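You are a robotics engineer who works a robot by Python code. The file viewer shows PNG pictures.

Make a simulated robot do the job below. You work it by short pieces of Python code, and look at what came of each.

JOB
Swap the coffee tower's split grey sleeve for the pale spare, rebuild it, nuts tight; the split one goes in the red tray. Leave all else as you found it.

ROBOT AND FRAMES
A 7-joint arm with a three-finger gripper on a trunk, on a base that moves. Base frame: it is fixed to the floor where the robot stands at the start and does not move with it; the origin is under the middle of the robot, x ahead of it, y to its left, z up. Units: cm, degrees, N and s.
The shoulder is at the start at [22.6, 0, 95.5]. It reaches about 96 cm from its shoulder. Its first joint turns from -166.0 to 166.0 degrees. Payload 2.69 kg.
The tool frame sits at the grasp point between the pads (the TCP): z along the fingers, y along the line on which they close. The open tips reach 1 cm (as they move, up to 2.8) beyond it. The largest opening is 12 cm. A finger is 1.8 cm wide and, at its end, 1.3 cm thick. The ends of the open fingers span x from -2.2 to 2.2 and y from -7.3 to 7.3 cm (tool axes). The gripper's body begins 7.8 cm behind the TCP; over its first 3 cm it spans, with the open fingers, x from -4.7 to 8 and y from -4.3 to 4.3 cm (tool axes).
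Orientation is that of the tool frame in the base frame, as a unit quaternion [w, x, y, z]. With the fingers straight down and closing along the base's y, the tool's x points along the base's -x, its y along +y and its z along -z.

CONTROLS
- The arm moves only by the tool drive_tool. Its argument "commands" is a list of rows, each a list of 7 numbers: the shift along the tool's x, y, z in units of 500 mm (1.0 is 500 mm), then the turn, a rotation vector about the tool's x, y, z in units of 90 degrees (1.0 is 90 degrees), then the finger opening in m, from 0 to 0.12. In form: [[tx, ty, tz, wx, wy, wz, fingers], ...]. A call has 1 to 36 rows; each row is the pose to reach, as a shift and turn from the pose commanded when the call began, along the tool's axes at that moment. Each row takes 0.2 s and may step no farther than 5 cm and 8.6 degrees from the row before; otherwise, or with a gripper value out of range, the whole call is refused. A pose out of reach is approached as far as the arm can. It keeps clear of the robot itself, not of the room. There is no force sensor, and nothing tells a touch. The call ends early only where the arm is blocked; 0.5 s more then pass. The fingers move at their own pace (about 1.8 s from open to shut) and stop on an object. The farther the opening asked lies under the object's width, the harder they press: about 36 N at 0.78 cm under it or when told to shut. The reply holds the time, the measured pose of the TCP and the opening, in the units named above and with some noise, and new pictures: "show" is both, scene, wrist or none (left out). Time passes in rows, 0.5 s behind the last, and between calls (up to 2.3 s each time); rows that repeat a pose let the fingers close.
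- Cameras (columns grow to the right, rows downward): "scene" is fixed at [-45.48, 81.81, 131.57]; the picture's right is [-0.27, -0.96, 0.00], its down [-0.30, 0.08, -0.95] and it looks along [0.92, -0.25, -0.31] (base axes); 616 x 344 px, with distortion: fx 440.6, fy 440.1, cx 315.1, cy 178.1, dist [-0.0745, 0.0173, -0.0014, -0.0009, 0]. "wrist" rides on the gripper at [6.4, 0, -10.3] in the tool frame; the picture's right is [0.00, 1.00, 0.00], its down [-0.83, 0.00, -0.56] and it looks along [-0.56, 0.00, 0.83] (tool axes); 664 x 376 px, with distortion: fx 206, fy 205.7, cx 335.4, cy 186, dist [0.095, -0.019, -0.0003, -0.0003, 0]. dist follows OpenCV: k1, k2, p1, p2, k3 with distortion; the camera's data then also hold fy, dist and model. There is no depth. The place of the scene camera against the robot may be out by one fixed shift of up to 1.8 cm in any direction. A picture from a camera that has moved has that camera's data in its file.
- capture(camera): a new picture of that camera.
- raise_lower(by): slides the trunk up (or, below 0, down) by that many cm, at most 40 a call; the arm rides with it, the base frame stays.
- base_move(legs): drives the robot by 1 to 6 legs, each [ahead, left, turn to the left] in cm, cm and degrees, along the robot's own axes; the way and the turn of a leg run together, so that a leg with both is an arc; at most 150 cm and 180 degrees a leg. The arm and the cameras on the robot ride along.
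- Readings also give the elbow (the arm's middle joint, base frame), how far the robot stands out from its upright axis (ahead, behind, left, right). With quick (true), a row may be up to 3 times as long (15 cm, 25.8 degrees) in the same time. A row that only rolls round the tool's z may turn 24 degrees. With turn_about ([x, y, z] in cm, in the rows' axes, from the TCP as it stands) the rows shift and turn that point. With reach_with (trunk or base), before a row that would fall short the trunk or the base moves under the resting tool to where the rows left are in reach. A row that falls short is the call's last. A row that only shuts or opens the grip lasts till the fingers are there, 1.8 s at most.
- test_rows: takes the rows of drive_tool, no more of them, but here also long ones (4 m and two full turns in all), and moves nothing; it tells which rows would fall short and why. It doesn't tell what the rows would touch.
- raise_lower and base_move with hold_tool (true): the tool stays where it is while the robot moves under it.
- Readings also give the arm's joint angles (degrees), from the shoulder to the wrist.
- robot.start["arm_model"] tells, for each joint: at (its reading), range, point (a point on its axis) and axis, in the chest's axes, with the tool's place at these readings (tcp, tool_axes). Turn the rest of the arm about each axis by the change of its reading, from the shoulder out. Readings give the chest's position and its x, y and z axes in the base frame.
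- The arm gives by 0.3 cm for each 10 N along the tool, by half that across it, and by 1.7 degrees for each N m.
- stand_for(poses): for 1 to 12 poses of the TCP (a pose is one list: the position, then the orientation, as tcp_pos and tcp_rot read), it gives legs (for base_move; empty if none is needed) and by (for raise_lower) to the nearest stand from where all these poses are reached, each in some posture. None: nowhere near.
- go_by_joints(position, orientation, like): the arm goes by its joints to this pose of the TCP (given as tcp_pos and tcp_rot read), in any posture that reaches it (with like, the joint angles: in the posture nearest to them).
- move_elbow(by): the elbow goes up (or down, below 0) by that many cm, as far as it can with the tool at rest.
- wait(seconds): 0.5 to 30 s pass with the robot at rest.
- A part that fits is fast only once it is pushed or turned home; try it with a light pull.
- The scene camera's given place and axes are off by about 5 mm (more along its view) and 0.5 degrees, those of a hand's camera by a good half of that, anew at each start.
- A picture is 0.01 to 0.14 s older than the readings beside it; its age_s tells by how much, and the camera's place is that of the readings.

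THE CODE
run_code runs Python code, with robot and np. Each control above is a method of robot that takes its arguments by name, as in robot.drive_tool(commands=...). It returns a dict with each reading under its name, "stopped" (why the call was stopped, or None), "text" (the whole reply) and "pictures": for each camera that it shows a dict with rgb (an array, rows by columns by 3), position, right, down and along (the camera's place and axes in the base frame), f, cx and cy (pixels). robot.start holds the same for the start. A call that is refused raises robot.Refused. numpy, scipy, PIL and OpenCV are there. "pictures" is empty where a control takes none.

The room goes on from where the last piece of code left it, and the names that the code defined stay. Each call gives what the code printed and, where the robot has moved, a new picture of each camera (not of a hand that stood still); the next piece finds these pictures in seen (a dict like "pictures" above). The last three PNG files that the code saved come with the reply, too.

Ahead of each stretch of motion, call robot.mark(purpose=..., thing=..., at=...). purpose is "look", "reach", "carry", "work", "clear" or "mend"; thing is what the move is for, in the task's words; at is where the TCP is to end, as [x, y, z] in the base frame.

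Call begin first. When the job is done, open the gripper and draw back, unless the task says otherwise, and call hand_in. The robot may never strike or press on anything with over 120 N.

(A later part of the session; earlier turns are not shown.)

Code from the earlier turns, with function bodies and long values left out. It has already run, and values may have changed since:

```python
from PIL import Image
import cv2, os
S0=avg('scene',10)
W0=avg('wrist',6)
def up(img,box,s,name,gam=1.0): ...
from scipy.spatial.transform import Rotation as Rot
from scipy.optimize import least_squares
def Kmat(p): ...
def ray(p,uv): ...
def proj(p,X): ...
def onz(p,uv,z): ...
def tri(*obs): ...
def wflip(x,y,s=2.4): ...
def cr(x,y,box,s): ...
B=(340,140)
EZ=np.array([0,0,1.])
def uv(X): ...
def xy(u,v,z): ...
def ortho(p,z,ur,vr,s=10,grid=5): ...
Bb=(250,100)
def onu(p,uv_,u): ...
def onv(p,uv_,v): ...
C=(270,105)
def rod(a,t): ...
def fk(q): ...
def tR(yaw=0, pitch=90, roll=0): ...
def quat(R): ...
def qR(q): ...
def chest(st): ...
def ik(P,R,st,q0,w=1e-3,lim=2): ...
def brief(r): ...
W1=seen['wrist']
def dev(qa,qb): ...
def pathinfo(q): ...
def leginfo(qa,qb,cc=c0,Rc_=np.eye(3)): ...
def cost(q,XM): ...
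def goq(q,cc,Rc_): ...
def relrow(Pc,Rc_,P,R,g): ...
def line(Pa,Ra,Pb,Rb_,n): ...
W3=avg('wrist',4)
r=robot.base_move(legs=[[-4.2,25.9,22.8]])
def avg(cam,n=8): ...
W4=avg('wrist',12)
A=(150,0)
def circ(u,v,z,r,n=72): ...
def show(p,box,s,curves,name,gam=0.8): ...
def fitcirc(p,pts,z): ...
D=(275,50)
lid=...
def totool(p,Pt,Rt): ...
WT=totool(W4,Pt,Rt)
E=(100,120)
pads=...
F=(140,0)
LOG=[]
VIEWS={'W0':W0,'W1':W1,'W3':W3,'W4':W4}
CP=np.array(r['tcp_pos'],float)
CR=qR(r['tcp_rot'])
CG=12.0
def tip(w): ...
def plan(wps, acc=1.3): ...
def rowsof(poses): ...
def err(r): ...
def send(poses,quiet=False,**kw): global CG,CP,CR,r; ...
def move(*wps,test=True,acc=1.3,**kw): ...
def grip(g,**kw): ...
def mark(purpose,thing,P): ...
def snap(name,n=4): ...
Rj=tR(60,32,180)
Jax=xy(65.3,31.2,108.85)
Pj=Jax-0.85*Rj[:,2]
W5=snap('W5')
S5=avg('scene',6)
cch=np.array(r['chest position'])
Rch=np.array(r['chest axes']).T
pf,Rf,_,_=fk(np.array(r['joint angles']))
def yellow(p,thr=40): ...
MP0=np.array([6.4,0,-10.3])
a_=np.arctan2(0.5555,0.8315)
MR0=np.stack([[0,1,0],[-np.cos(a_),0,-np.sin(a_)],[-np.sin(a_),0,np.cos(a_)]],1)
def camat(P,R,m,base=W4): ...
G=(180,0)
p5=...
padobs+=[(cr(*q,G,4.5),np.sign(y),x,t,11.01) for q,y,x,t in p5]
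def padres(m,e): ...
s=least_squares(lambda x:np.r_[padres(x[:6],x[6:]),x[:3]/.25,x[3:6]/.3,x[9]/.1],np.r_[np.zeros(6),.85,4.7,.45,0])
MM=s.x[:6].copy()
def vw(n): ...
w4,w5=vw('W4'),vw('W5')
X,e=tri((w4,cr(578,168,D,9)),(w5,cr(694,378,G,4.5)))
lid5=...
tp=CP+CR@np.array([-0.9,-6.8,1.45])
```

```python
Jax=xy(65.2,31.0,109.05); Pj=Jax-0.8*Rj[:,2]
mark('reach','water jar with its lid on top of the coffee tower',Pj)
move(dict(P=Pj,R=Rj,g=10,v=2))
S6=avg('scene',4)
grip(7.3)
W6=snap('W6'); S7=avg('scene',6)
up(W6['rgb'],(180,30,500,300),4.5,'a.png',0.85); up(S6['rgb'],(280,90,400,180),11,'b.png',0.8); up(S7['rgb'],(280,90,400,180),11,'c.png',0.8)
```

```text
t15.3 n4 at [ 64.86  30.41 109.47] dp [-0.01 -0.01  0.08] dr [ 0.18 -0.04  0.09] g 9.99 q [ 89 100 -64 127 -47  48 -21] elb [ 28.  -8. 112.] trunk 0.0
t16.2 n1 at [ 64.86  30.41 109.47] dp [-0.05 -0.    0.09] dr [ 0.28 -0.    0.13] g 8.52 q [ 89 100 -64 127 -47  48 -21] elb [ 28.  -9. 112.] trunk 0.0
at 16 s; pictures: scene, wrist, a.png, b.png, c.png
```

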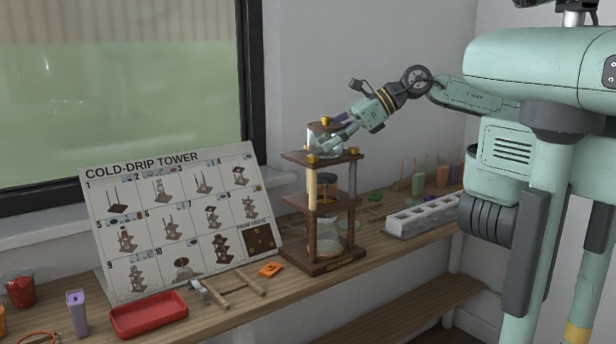

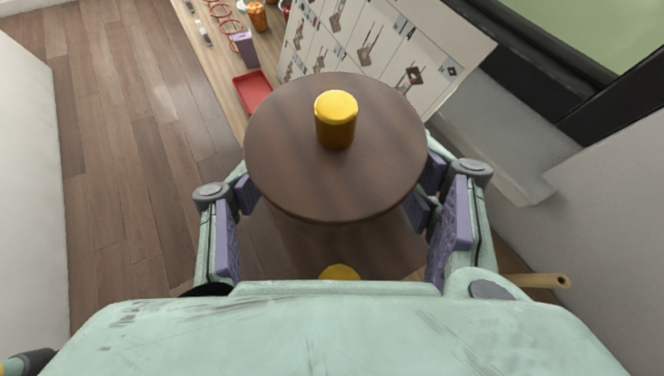

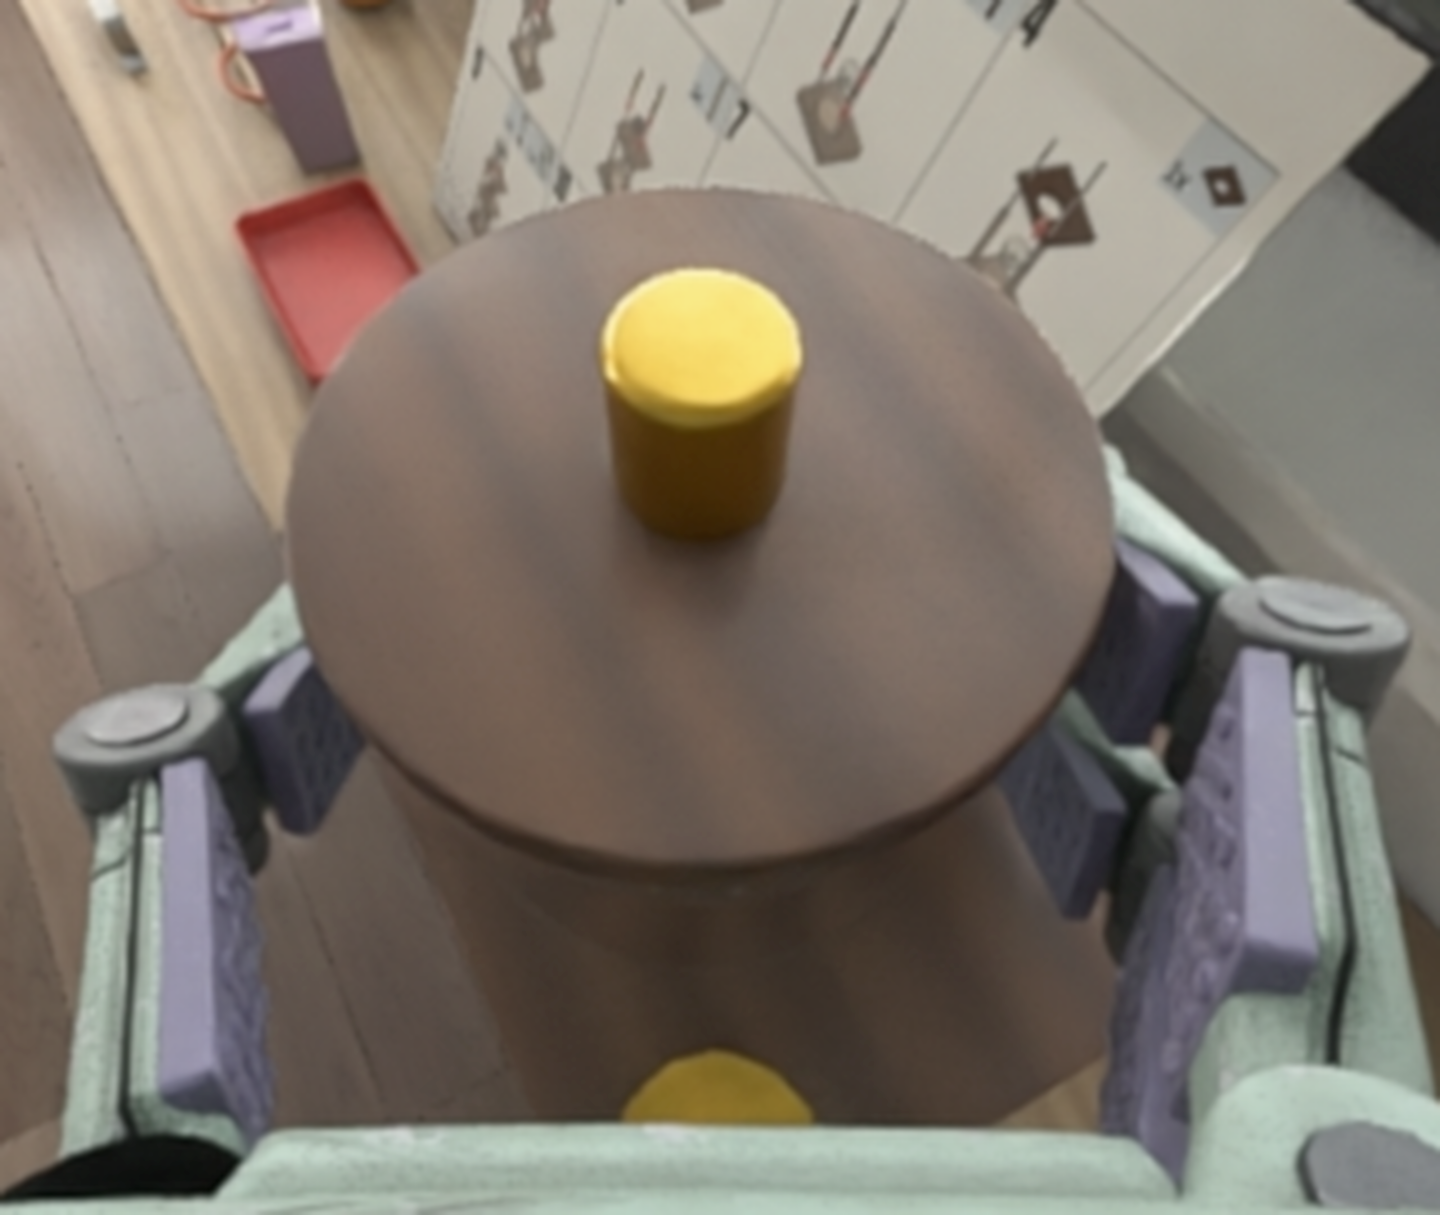

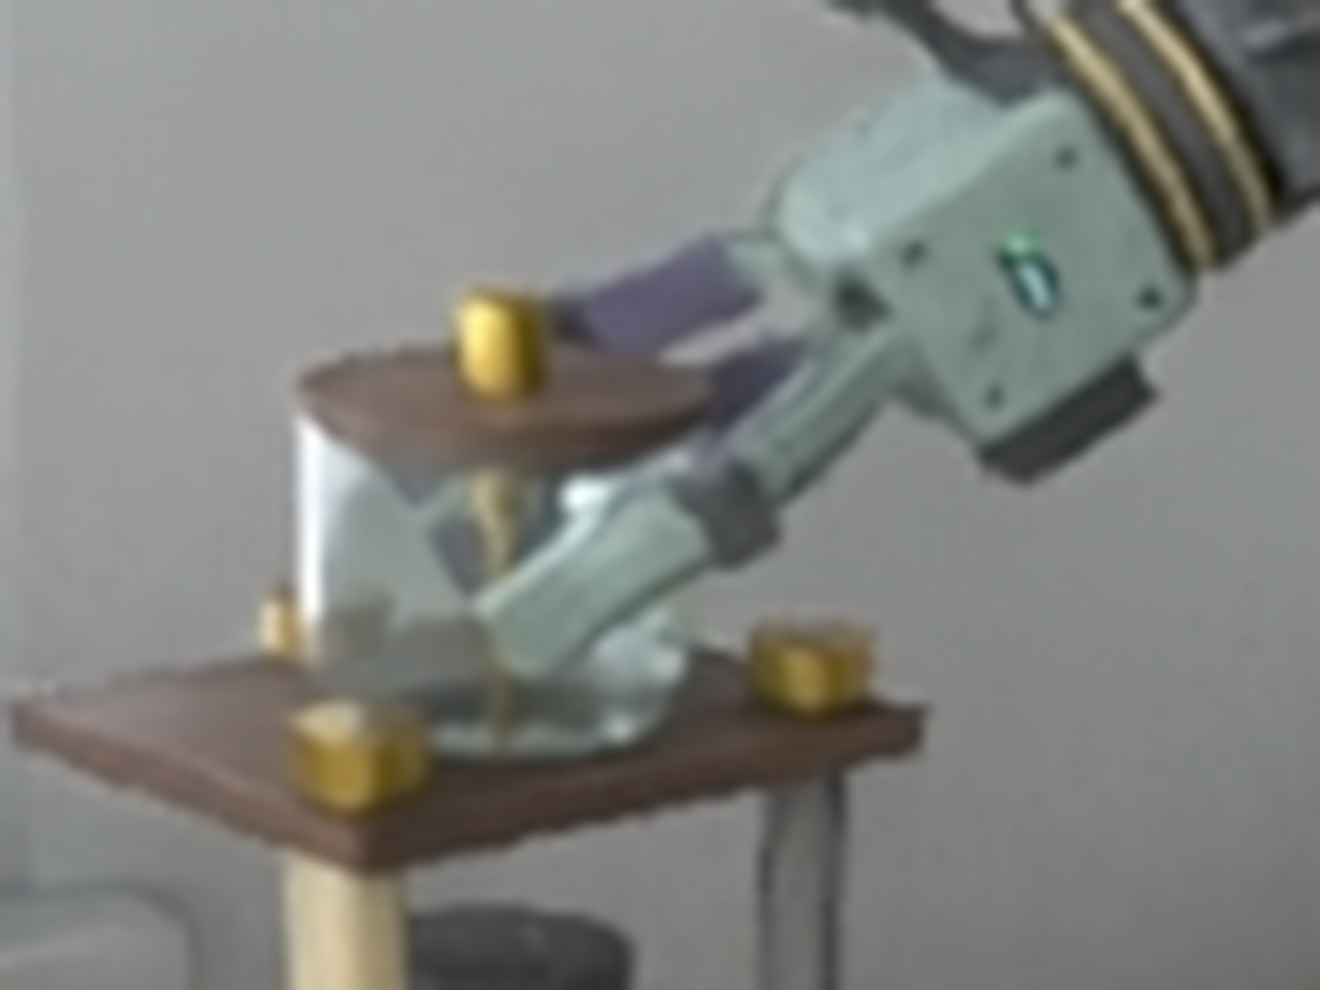

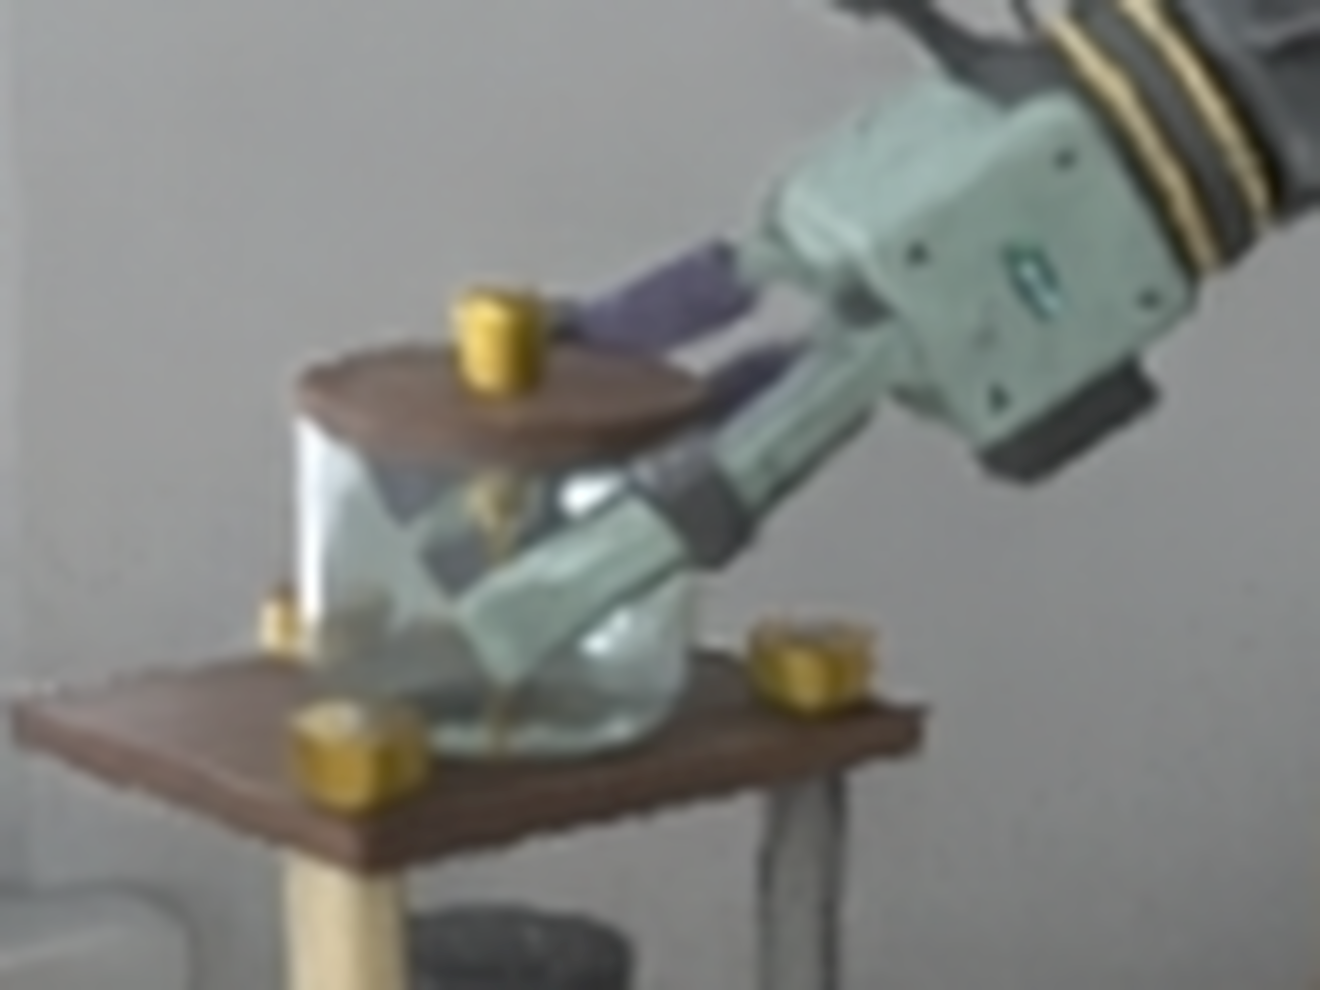

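```python
w6=vw('W6'); G6=(180,30)
lid6=[cr(*q,G6,4.5) for q in [(285,520),(330,375),(470,240),(700,186),(930,243),(1070,375),(1116,530),(1075,680),(920,812),(700,862),(480,808),(330,665)]]
for z in (112.2,112.4,112.6,112.8): print(z,fitcirc(w4,lid,z),fitcirc(w5,lid5,z),fitcirc(w6,lid6,z))
mark('carry','water jar with its lid, off the tower to the bench',xy(79.2,-8.7,85))
move(dict(P=Pj+5.0*EZ,v=1.5))
W7=snap('W7'); S8=avg('scene',8)
up(W7['rgb'],(180,30,500,300),4.5,'a.png',0.85); up(S8['rgb'],(285,85,385,180),13,'b.png',0.8)
```

```text
112.2 [65.37 31.44  4.31  0.05] [65.17 31.23  4.32  0.02] [65.28 31.19  4.29  0.02]
112.4 [65.24 31.22  4.26  0.05] [65.07 31.06  4.24  0.02] [65.2  31.06  4.18  0.02]
112.6 [65.1  31.    4.2   0.05] [64.96 30.88  4.16  0.02] [65.12 30.92  4.08  0.02]
112.8 [64.96 30.77  4.14  0.05] [64.86 30.7   4.08  0.02] [65.03 30.78  3.97  0.02]
t17.5 n5 at [ 64.86  30.41 114.47] dp [ 0.11  0.03 -0.19] dr [-0.01  0.06  0.09] g 8.52 q [ 87 103 -58 122 -43  53 -20] elb [ 29.  -8. 114.] trunk 0.0
at 18 s; pictures: scene, wrist, a.png, b.png
```

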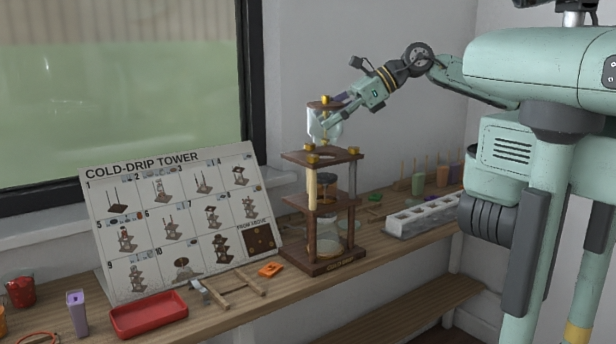

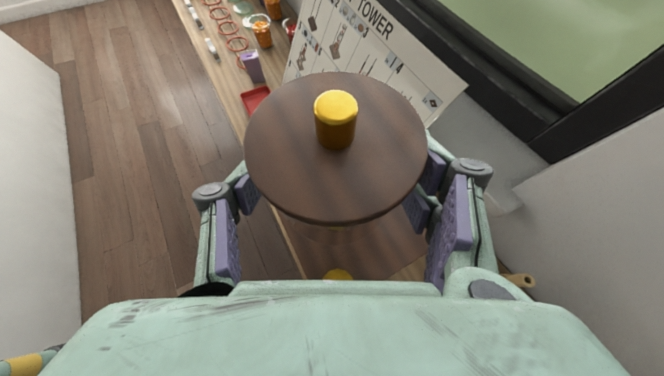

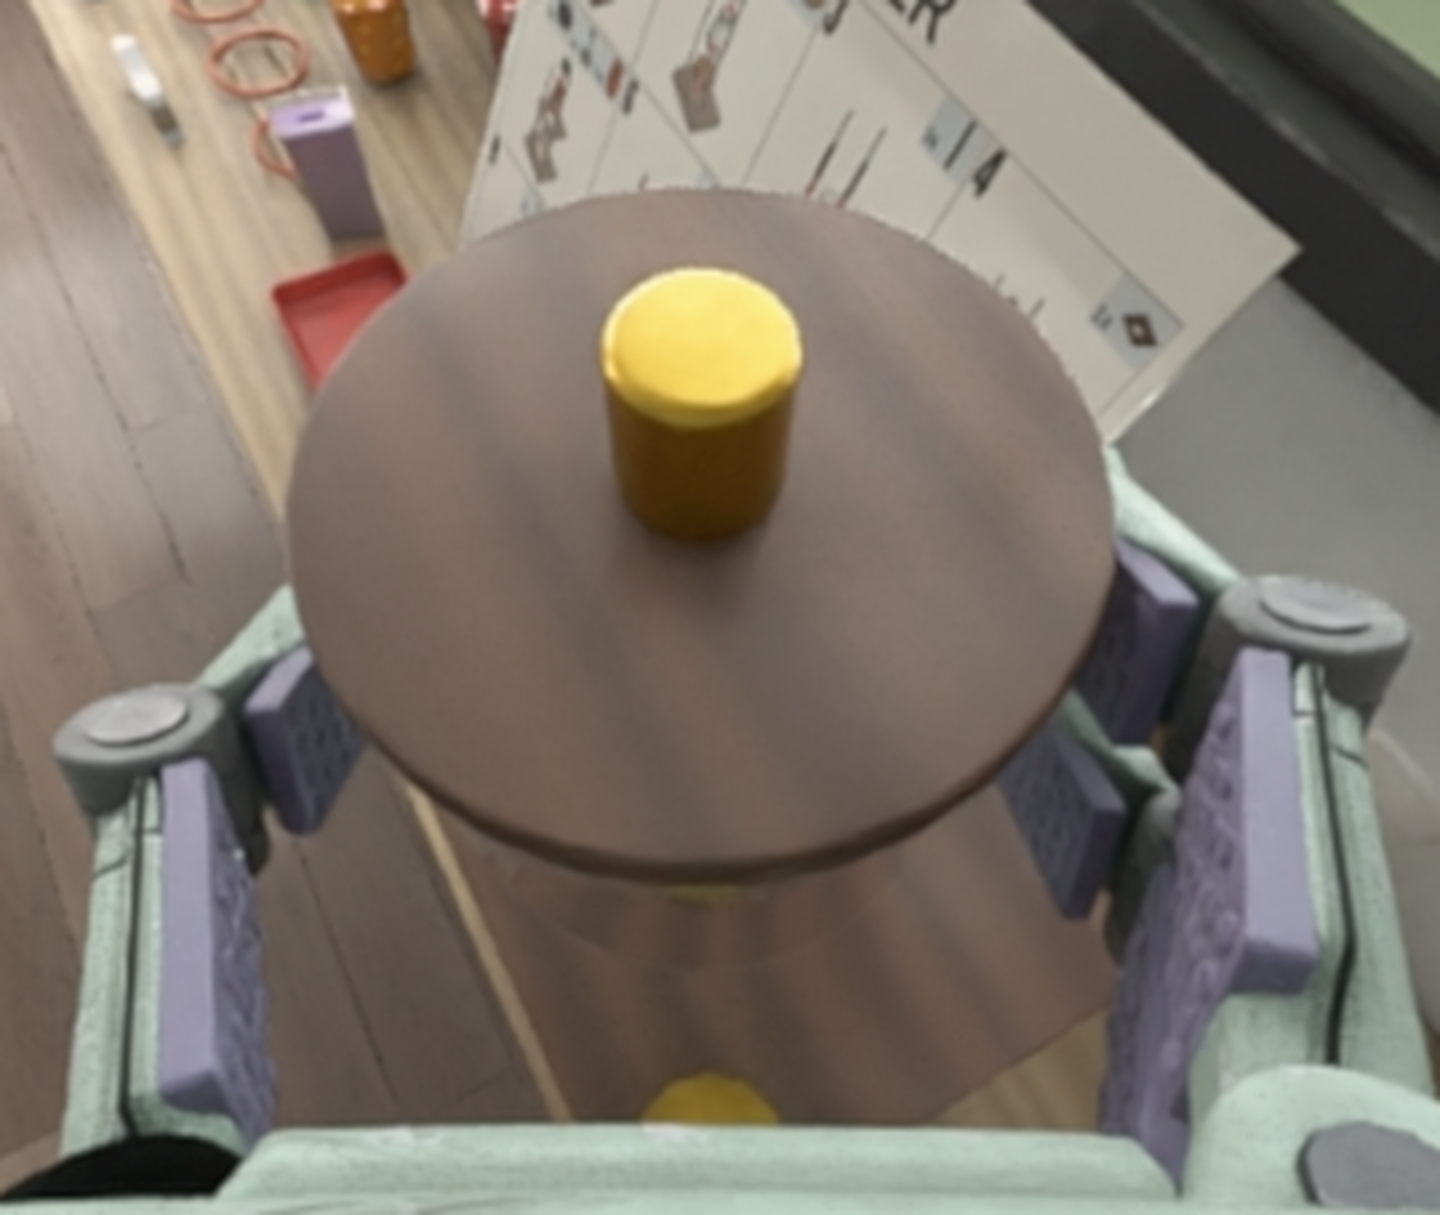

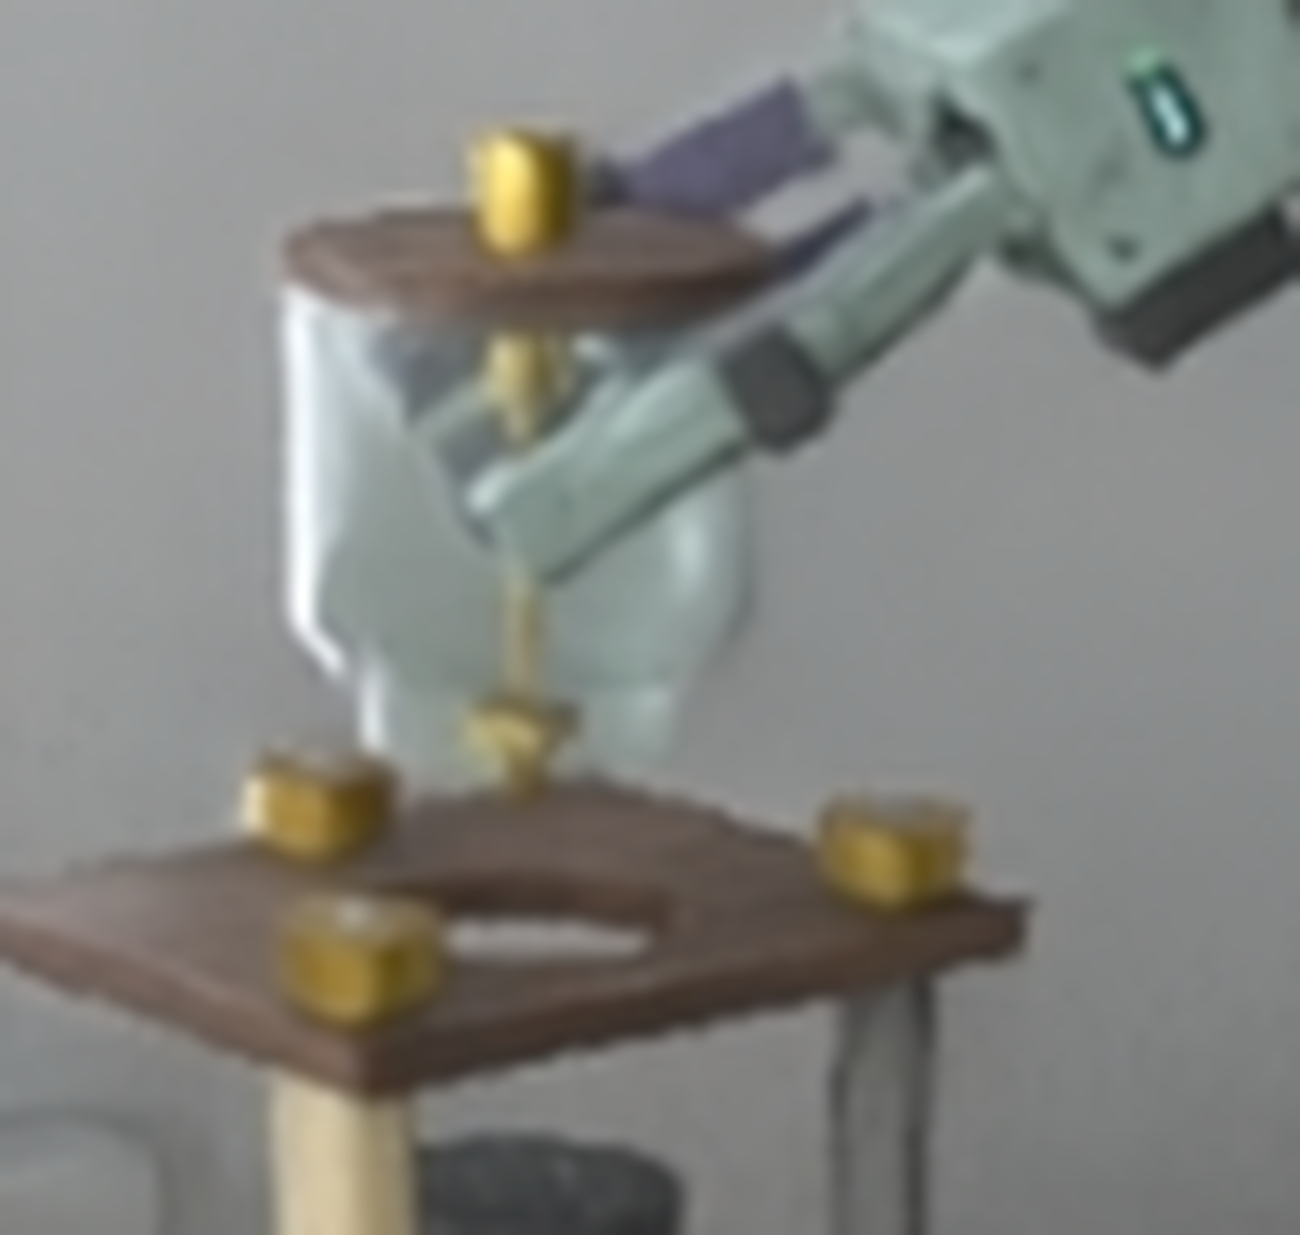

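```python
S8=avg('scene',30)
bx=(305,122,348,156)
def zoomf(f,bx,s,lo,hi,name):
    im=cv2.resize(f[bx[1]:bx[3],bx[0]:bx[2]],None,fx=s,fy=s,interpolation=cv2.INTER_LANCZOS4); Image.fromarray(np.clip((im-lo)*255/(hi-lo),0,255).astype(np.uint8)).save(name)
zoomf(S8['f32'],bx,30,50,190,'a.png')
f=S8['f32']; gm=f[...,1]-f[...,0]; ye=f[...,0]-f[...,2]
zoomf(np.stack([gm*10+50,gm*10+50,gm*10+50],-1).astype(np.float32),bx,30,0,255,'b.png')
def zaxis(p,q,u,v):
    o,d=ray(p,q); c_=xy(u,v,0); t=((c_-o)[:2]@d[:2])/(d[:2]@d[:2]); X=o+t*d; return round(float(np.cross(d[:2]/np.linalg.norm(d[:2]),(X-c_)[:2])),2),round(float(X[2]),2)
for y in range(130,150): print(y,zaxis(S8,(325,y),65.2,31)[1],np.round(f[y,313,:]),np.round(f[y,318,:]),np.round(f[y,325,:]),np.round(f[y,333,:]))
```

```text
130 111.12 [120. 131. 127.] [118. 128. 124.] [129. 134. 111.] [121. 136. 132.]
131 110.89 [120. 131. 128.] [117. 126. 122.] [119. 121.  94.] [122. 137. 133.]
132 110.66 [121. 131. 128.] [116. 125. 120.] [116. 114.  86.] [122. 138. 134.]
133 110.43 [123. 133. 130.] [115. 124. 119.] [116. 112.  85.] [124. 140. 137.]
134 110.2 [131. 140. 139.] [113. 123. 118.] [120. 115.  88.] [125. 142. 138.]
135 109.97 [142. 152. 152.] [111. 122. 116.] [122. 117.  91.] [123. 140. 135.]
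136 109.74 [160. 168. 170.] [111. 122. 116.] [124. 120.  93.] [120. 138. 133.]
137 109.51 [180. 187. 190.] [112. 123. 117.] [119. 114.  88.] [118. 135. 131.]
138 109.28 [194. 201. 204.] [120. 130. 123.] [103.  97.  72.] [131. 147. 143.]
139 109.04 [203. 210. 213.] [124. 134. 127.] [94. 85. 55.] [133. 149. 145.]
140 108.81 [208. 215. 217.] [125. 135. 127.] [119. 107.  67.] [131. 146. 142.]
141 108.58 [203. 208. 207.] [124. 134. 126.] [155. 141.  93.] [127. 141. 137.]
142 108.35 [167. 168. 161.] [126. 135. 128.] [135. 122.  76.] [122. 135. 130.]
143 108.11 [106.  99.  85.] [127. 134. 127.] [104.  92.  54.] [123. 132. 128.]
144 107.88 [80. 68. 47.] [124. 127. 121.] [87. 75. 44.] [127. 131. 127.]
145 107.65 [62. 46. 21.] [117. 115. 110.] [79. 65. 40.] [97. 94. 90.]
146 107.41 [58. 41. 13.] [90. 84. 79.] [73. 59. 41.] [71. 62. 57.]
147 107.18 [58. 42. 13.] [75. 67. 62.] [74. 61. 50.] [78. 66. 59.]
148 106.94 [59. 44. 18.] [72. 63. 58.] [77. 65. 58.] [81. 68. 61.]
149 106.71 [55. 43. 23.] [72. 62. 57.] [80. 68. 62.] [81. 68. 62.]
at 18 s; pictures: a.png, b.png
```

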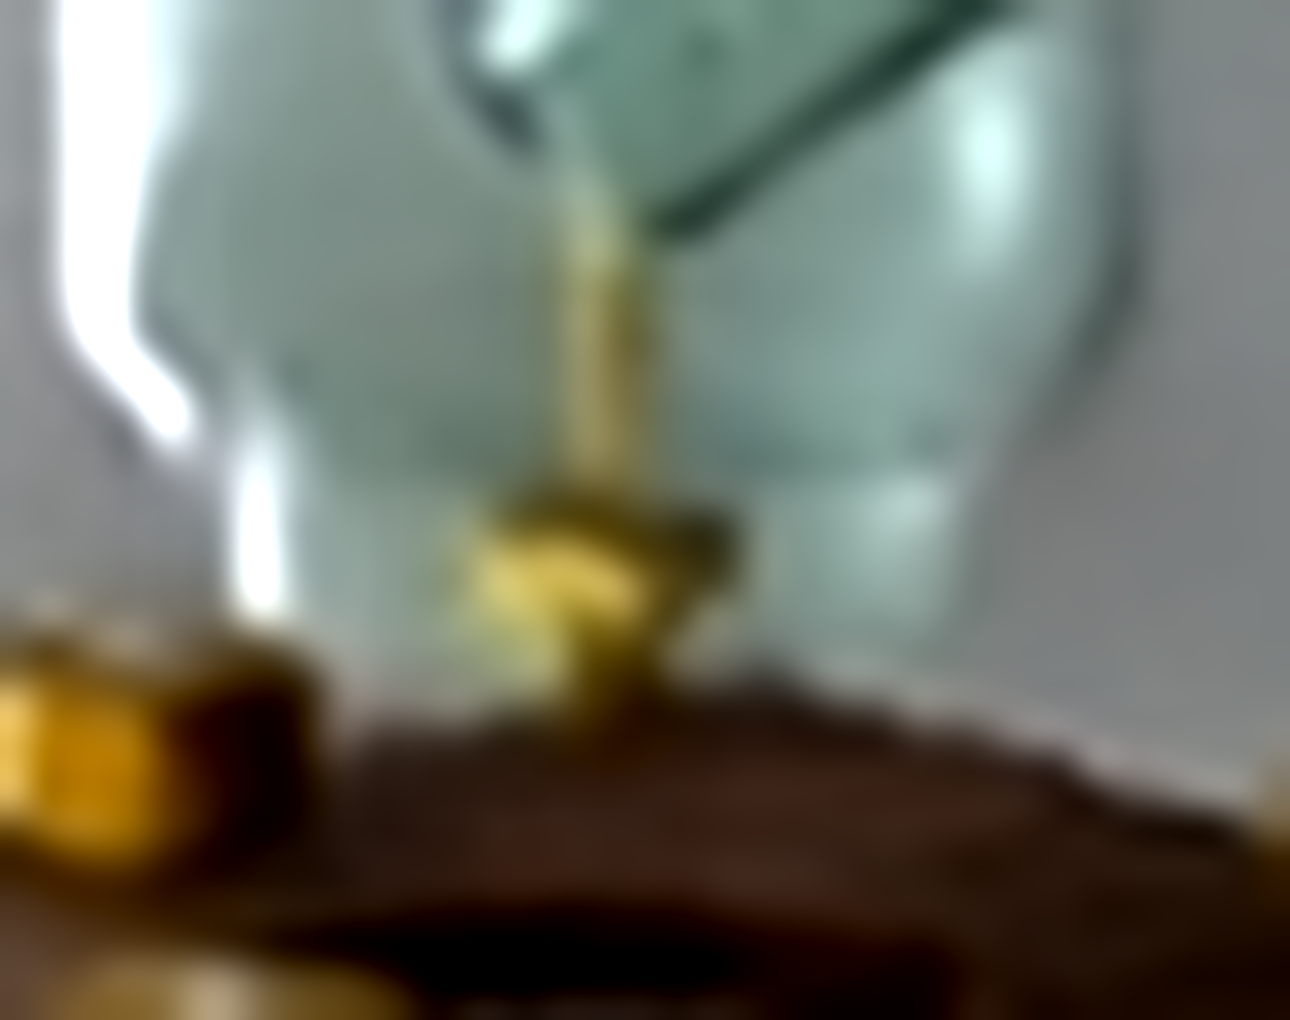

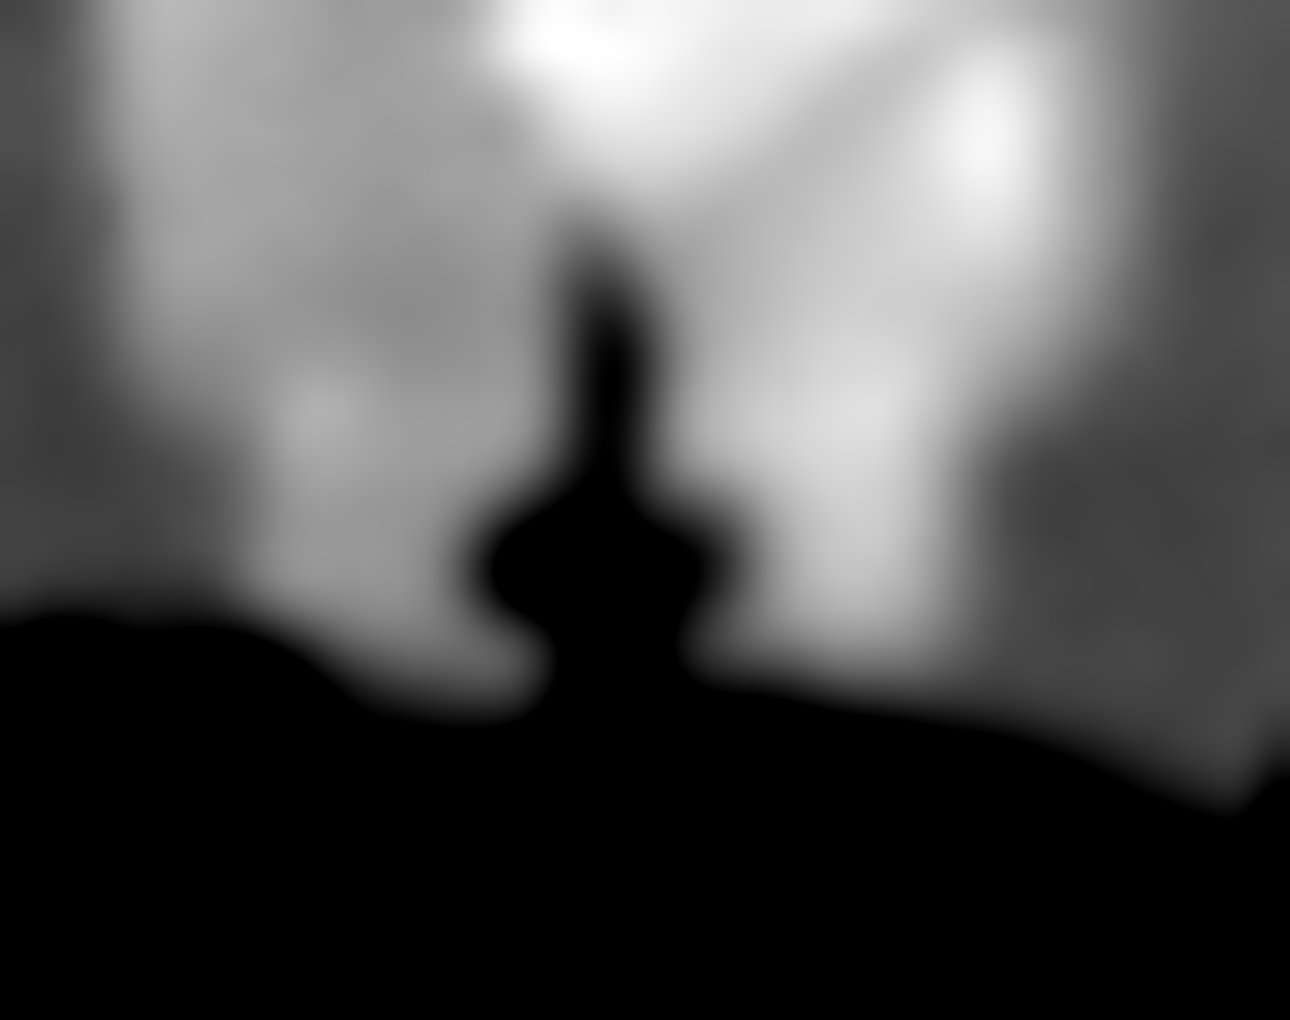

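```python
def fixcam(p,m=None):
    m=MM if m is None else m
    M=np.stack([p['right'],p['down'],p['along']],1); R=M@MR0.T; P=p['position']-R@MP0
    return camat(P,R,m,p)
w0,w1,w3=fixcam(W0),fixcam(W1),fixcam(W3)
for n,a,b,c_ in [('BL',(733,738),(115,592),(372,610)),('FL',(643,808),(81,698),(497,660))]:
    X,e=tri((w3,cr(*a,F,6)),(w0,wflip(*b)),(S0,cr(*c_,B,8)+np.array([-1.3,-.5]))); print(n,uv(X),e)
ims=[ortho(w,84.0,(56,70),(-22,14),40,2) for w in (w1,w3)]
Image.fromarray(np.vstack(ims)).save('a.png')
up(W3['rgb'],(235,110,405,245),8,'b.png',0.9)
Image.fromarray(ortho(w0,84.0,(56,70),(-22,14),40,2)).save('c.png')
```

```text
BL [65.7   8.54 84.04] [0.34, 0.48, 0.18]
FL [60.32  8.38 84.12] [0.43, 0.41, 0.06]
at 18 s; pictures: a.png, b.png, c.png
```

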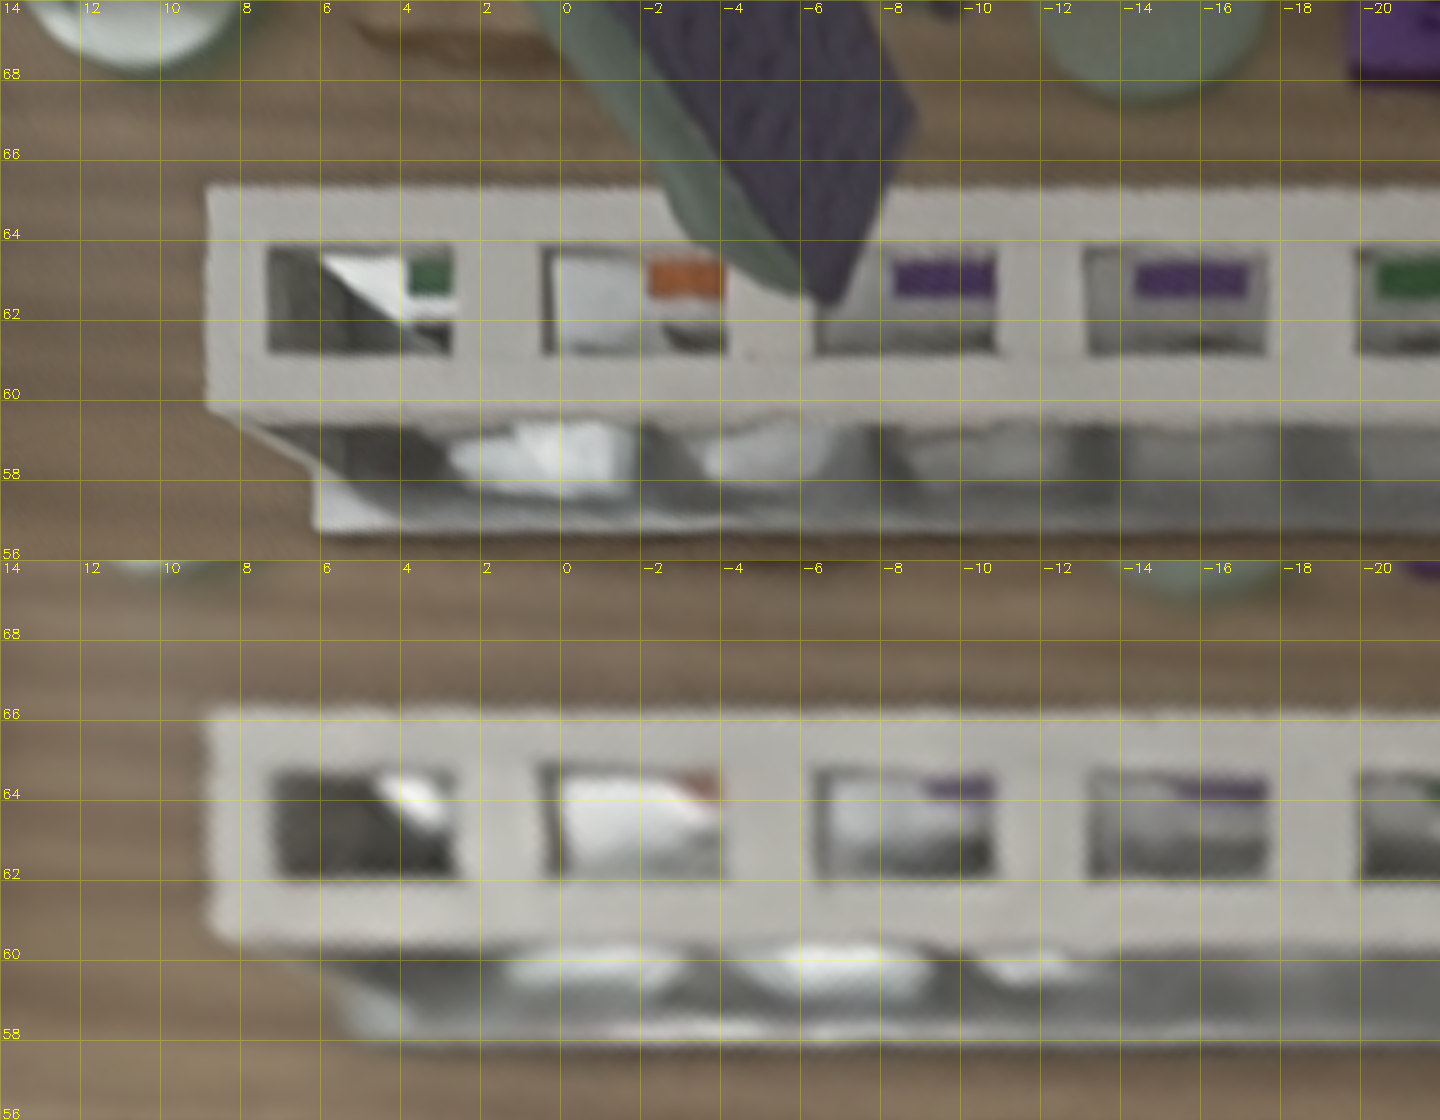

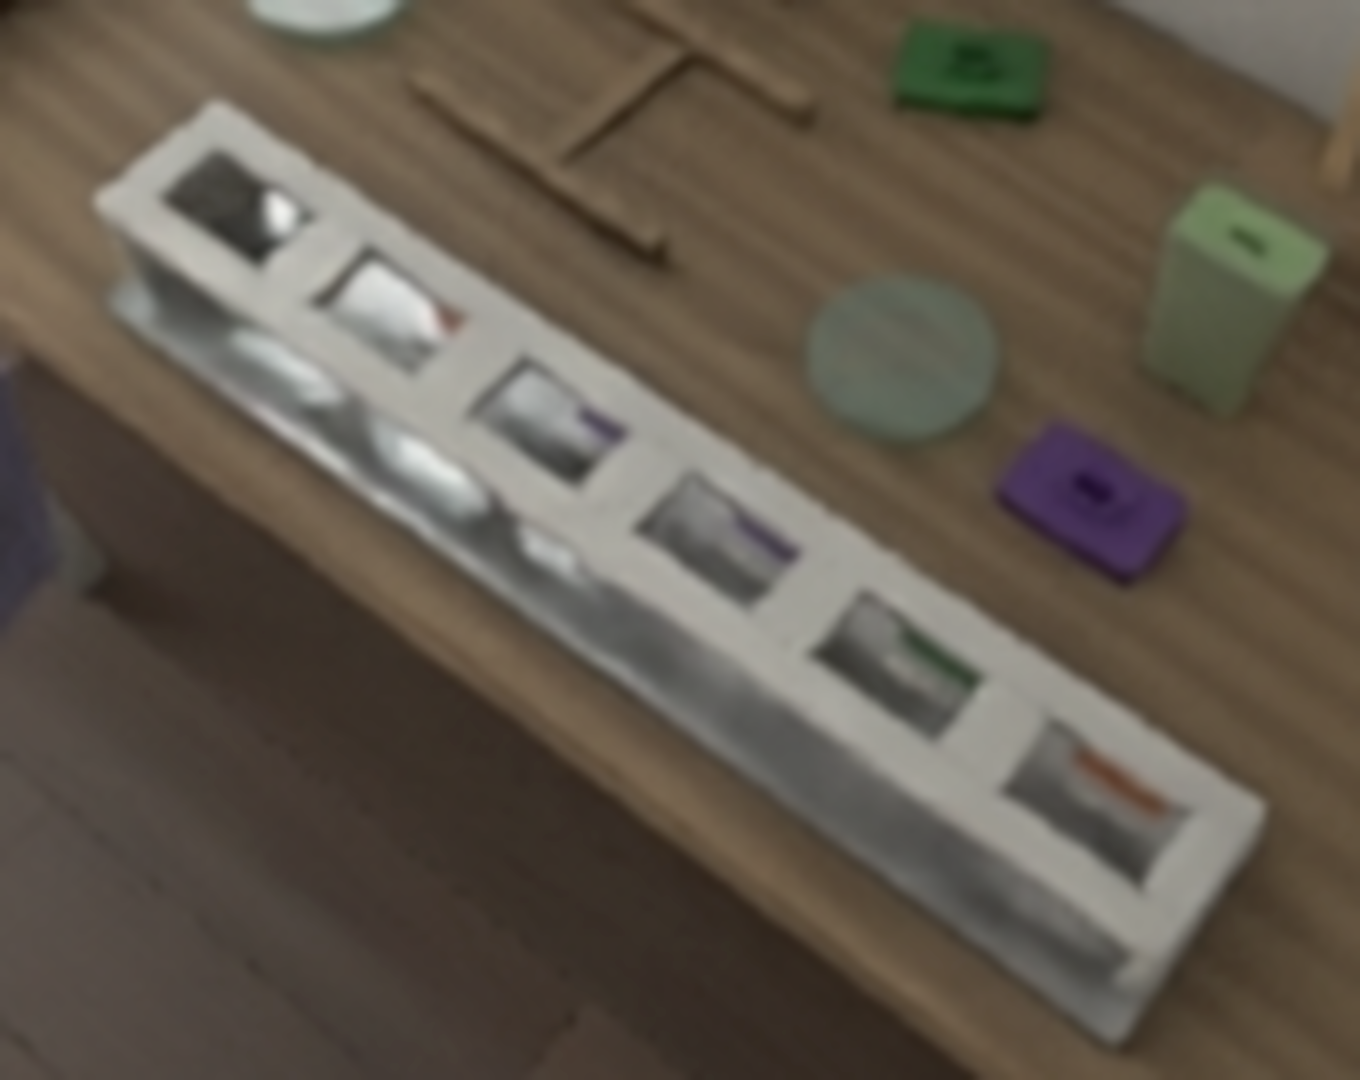

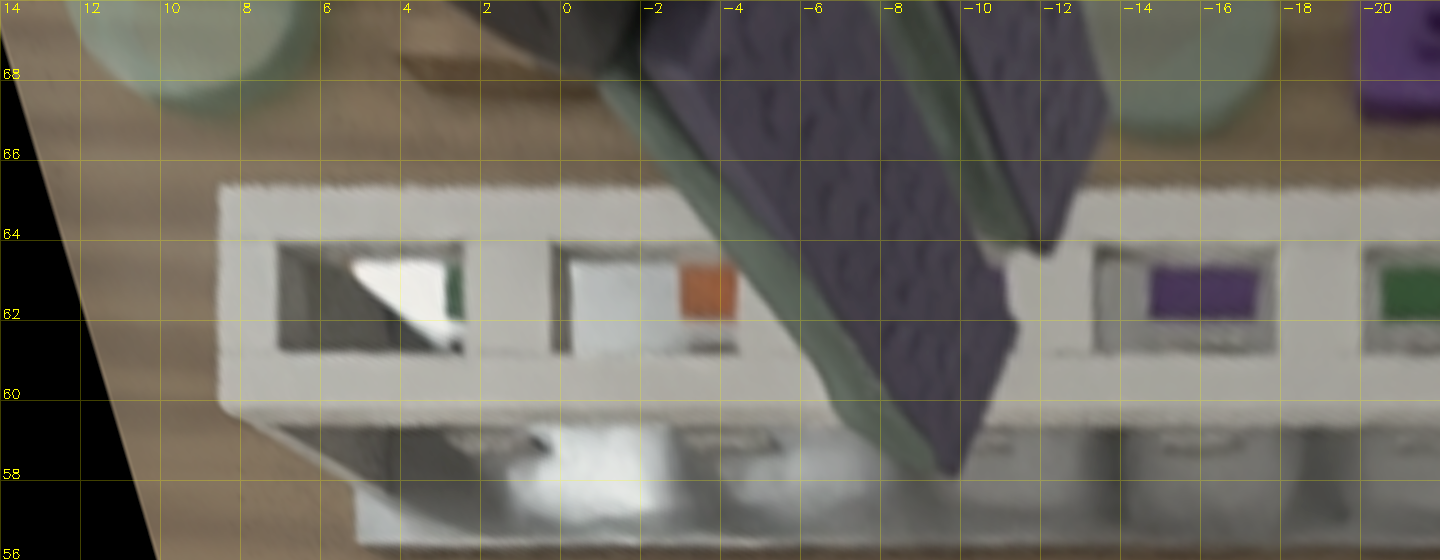

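```python
def toolpose(p):
    M=np.stack([p['right'],p['down'],p['along']],1); R=M@MR0.T; return p['position']-R@MP0,R
OBS=[]  # (view, point, pixel, sigma)
def ob(v,n,q,s=0.6): OBS.append((v,n,np.array(q,float),s))
for v,w,hs in (('W1',w1,[(62.5,5.01),(62.5,-1.85),(62.47,-15.39)]),('W0',w0,[(62.57,4.75),(62.55,-2.11),(62.5,-15.62)]),('W3',w3,[(63.37,4.9),(63.38,-1.82),(63.33,-15.42)])):
    for n,h in zip(('h1','h2','h4'),hs): ob(v,n,proj(w,xy(*h,84))[0],0.4)
ob('S','h1',cr(505,613,B,8),.6); ob('S','h2',cr(625,563,B,8),.6); ob('S','h4',cr(852,483,B,8),.6)
ob('W3','disc',cr(818,636,F,6),.8); ob('W4','disc',cr(1183,1102,A,4.5),.8); ob('W0','disc',wflip(124,512),1); ob('S','disc',cr(595,745,Bb,6),.7)
ob('W3','baseFR',cr(455,745,F,6),.8); ob('W4','baseFR',cr(818,1095,A,4.5),.8); ob('S','baseFR',cr(695,935,Bb,6),.7)
ob('W3','midBR',cr(512,277,F,6),.8); ob('W4','midBR',cr(1094,840,A,4.5),.8); ob('W5','midBR',cr(1018,990,G,4.5),.8)
ob('W4','rodFR',cr(612,447,(310,145),20),.3); ob('W5','rodFR',cr(607,556,(300,190),16),.3); ob('S','rodFR',cr(893,808,(285,85),13),.5)
ob('W4','rodFL',cr(203,463,D,9),.4); ob('S','rodFL',cr(363,908,(285,85),13),.4)
ob('W4','rodB',cr(912,513,D,9),.4); ob('S','rodB',cr(322,762,(285,85),13),.5)
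ob('W4','knob',cr(578,168,D,9),.5); ob('W5','knob',cr(694,378,G,4.5),.5); ob('W6','knob',cr(702,343,G6,4.5),.7); ob('S','knob',cr(612,133,C,11),.5)
ob('W4','sheet',cr(1310,228,A,4.5),.6); ob('W5','sheet',cr(1314,200,G,4.5),.6); ob('W6','sheet',cr(1435,63,G6,4.5),.6); ob('W7','sheet',cr(1303,248,G6,4.5),.6); ob('S','sheet',cr(1085,62,(70,130),6),.7)
ob('W3','spare',cr(972,331,F,6),.5); ob('W0','spare',wflip(28,256),.6); ob('W5','spare',(529,247),.7); ob('W6','spare',(562,281),.7); ob('W7','spare',(527,280),.7)
ob('W3','green',cr(1248,241,(235,110),8),.6); ob('W0','green',wflip(655,256),.6); ob('S','green',cr(628,275,B,8),.7)
TOOLOBS=[('W5',[2.2,5.5,1.42],cr(183,378,(325,100),22)),('W5',[-0.9,-6.8,1.42],cr(580,850,(325,100),22))]
def scam(s,base=S0):
    q=dict(base); q['position']=S0['position']+s[:3]; M=Rot.from_rotvec(np.radians(s[3:])).as_matrix()@np.stack([S0['right'],S0['down'],S0['along']],1); q['right'],q['down'],q['along']=M.T; return q
def basepose(v):
    p=VIEWS[v]; P,R=toolpose(p)
    if 'CP' in p and not p.get('loaded'): P=(P+p['CP']+p['tcp'])/3
    return P,R
def BA(padw=0.5,verbose=True):
    global MM,SS,PTS,VP
    vs=sorted({o[0] for o in OBS if o[0]!='S'}); ns=sorted({o[1] for o in OBS}); bp={v:basepose(v) for v in vs}
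    X0=[tri(*[((S0 if o[0]=='S' else camat(*bp[o[0]],np.zeros(6))),o[2]) for o in OBS if o[1]==n])[0] for n in ns]
    def unpack(x): return x[:6],x[6:12],x[12:16],x[16:16+6*len(vs)].reshape(-1,6),x[16+6*len(vs):].reshape(-1,3)
    def f(x):
        m,s,e,dv,X=unpack(x); cams={'S':scam(s)}; ps={}
        for v,d in zip(vs,dv): ps[v]=(bp[v][0]+d[:3],rod3(d[3:])@bp[v][1]); cams[v]=camat(*ps[v],m)
        out=[(proj(cams[v],X[ns.index(n)])[0]-q)/sg for v,n,q,sg in OBS]
        out+=[(proj(cams['S'],ps[v][0]+ps[v][1]@t)[0]-q)/.8 for v,t,q in TOOLOBS]
        return np.r_[np.concatenate(out),padres(m,e)*padw,m[:3]/.2,m[3:]/.25,s[:3]/.8,s[3:]/.4,e[3]/.1,(dv[:,:3]/.06).ravel(),(dv[:,3:]/.08).ravel()]
    s=least_squares(f,np.r_[np.zeros(12),.85,4.7,.45,0,np.zeros(6*len(vs)),np.ravel(X0)],loss='soft_l1',f_scale=2)
    MM,SS,e,dv,X=unpack(s.x); PTS=dict(zip(ns,X)); VP={v:(bp[v][0]+d[:3],rod3(d[3:])@bp[v][1]) for v,d in zip(vs,dv)}
    cov=np.linalg.inv(s.jac.T@s.jac); sd=np.sqrt(np.diag(cov))
    print('mount',MM,'+-',sd[:6],'scene',SS,'pads',e)
    if verbose:
        for i,n in enumerate(ns): print(n,uv(PTS[n]),sd[16+6*len(vs)+3*i:][:3])
        rs=s.fun[:2*len(OBS)].reshape(-1,2); print('rms',rs.std(),[(o[0],o[1],np.round(x,1).tolist()) for o,x in zip(OBS,rs) if np.abs(x).max()>2])
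def rod3(d): return Rot.from_rotvec(np.radians(d)).as_matrix()
BA()
```

```text
mount [-0.16 -0.03 -0.1  -0.01 -0.07 -0.19] +- [0.03 0.03 0.09 0.09 0.1  0.08] scene [-0.34  0.55  0.14 -0.03  0.02 -0.04] pads [ 0.81  4.69  0.4  -0.06]
baseFR [59.25 22.75 79.1 ] [0.15 0.18 0.21]
disc [75.05 13.74 79.77] [0.12 0.16 0.18]
green [ 80.21 -22.89  86.35] [0.27 0.14 0.25]
h1 [62.97  4.79 83.91] [0.07 0.17 0.18]
h2 [62.99 -2.02 83.85] [0.08 0.15 0.2 ]
h4 [ 62.96 -15.62  83.78] [0.13 0.11 0.25]
knob [ 65.15  31.08 114.18] [0.05 0.12 0.11]
midBR [72.65 23.65 94.04] [0.12 0.15 0.23]
rodB [ 71.09  31.03 106.94] [0.09 0.13 0.13]
rodFL [ 62.2   37.02 107.03] [0.08 0.12 0.12]
rodFR [ 62.09  25.13 106.96] [0.05 0.08 0.13]
sheet [ 88.39  37.25 105.46] [0.17 0.19 0.15]
spare [87.35 12.07 89.84] [0.1  0.09 0.12]
rms 0.37366468512310735 []
at 18 s; pictures: none, as the robot has not moved
```

```python
def sv(p): return scam(SS,p)
s8=sv(S8); print([ (y,zaxis(s8,(325,y),65.15,31.08)) for y in (143,146.3)])
Joff=Rj.T@(xy(65.15,31.08,103.2)-Pj)      # jar foot centre in the tool frame
Rjp=tR(45,32,180); Pjp=xy(62.98,-8.82,83.85)-Rjp@Joff; print(uv(Pjp))
mark('carry','water jar with its lid, to rest on the white rack',Pjp)
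move(dict(P=xy(64.9,27,116),v=3,b=2),dict(P=xy(64,12,116),b=8,R=tR(55,32,180)),dict(P=Pjp+11*EZ,R=Rjp,b=6),dict(P=Pjp+2.5*EZ,v=2.5),acc=1.0)
W8=snap('W8'); S9=avg('scene',16)
s9=sv(S9); fc=uv(CP+CR@Joff)
show(s9,(395,150,475,230),14,[circ(*fc,2.65),([xy(62.98,-8.82,83.85)],(0,255,0))],'a.png'); up(S9['rgb'],(395,150,475,230),14,'b.png',0.8)
```

```text
[(143, (0.02, 108.13)), (146.3, (0.02, 107.35))]
[62.53 -9.39 90.12]
t21.3 n17 at [62.53 -9.39 92.62] dp [0.1  0.08 0.07] dr [0.19 0.03 0.28] g 8.52 q [106  74 -71  90 -56  81 -62] elb [18. -8. 95.] trunk 0.0
at 21 s; pictures: scene, wrist, a.png, b.png
```

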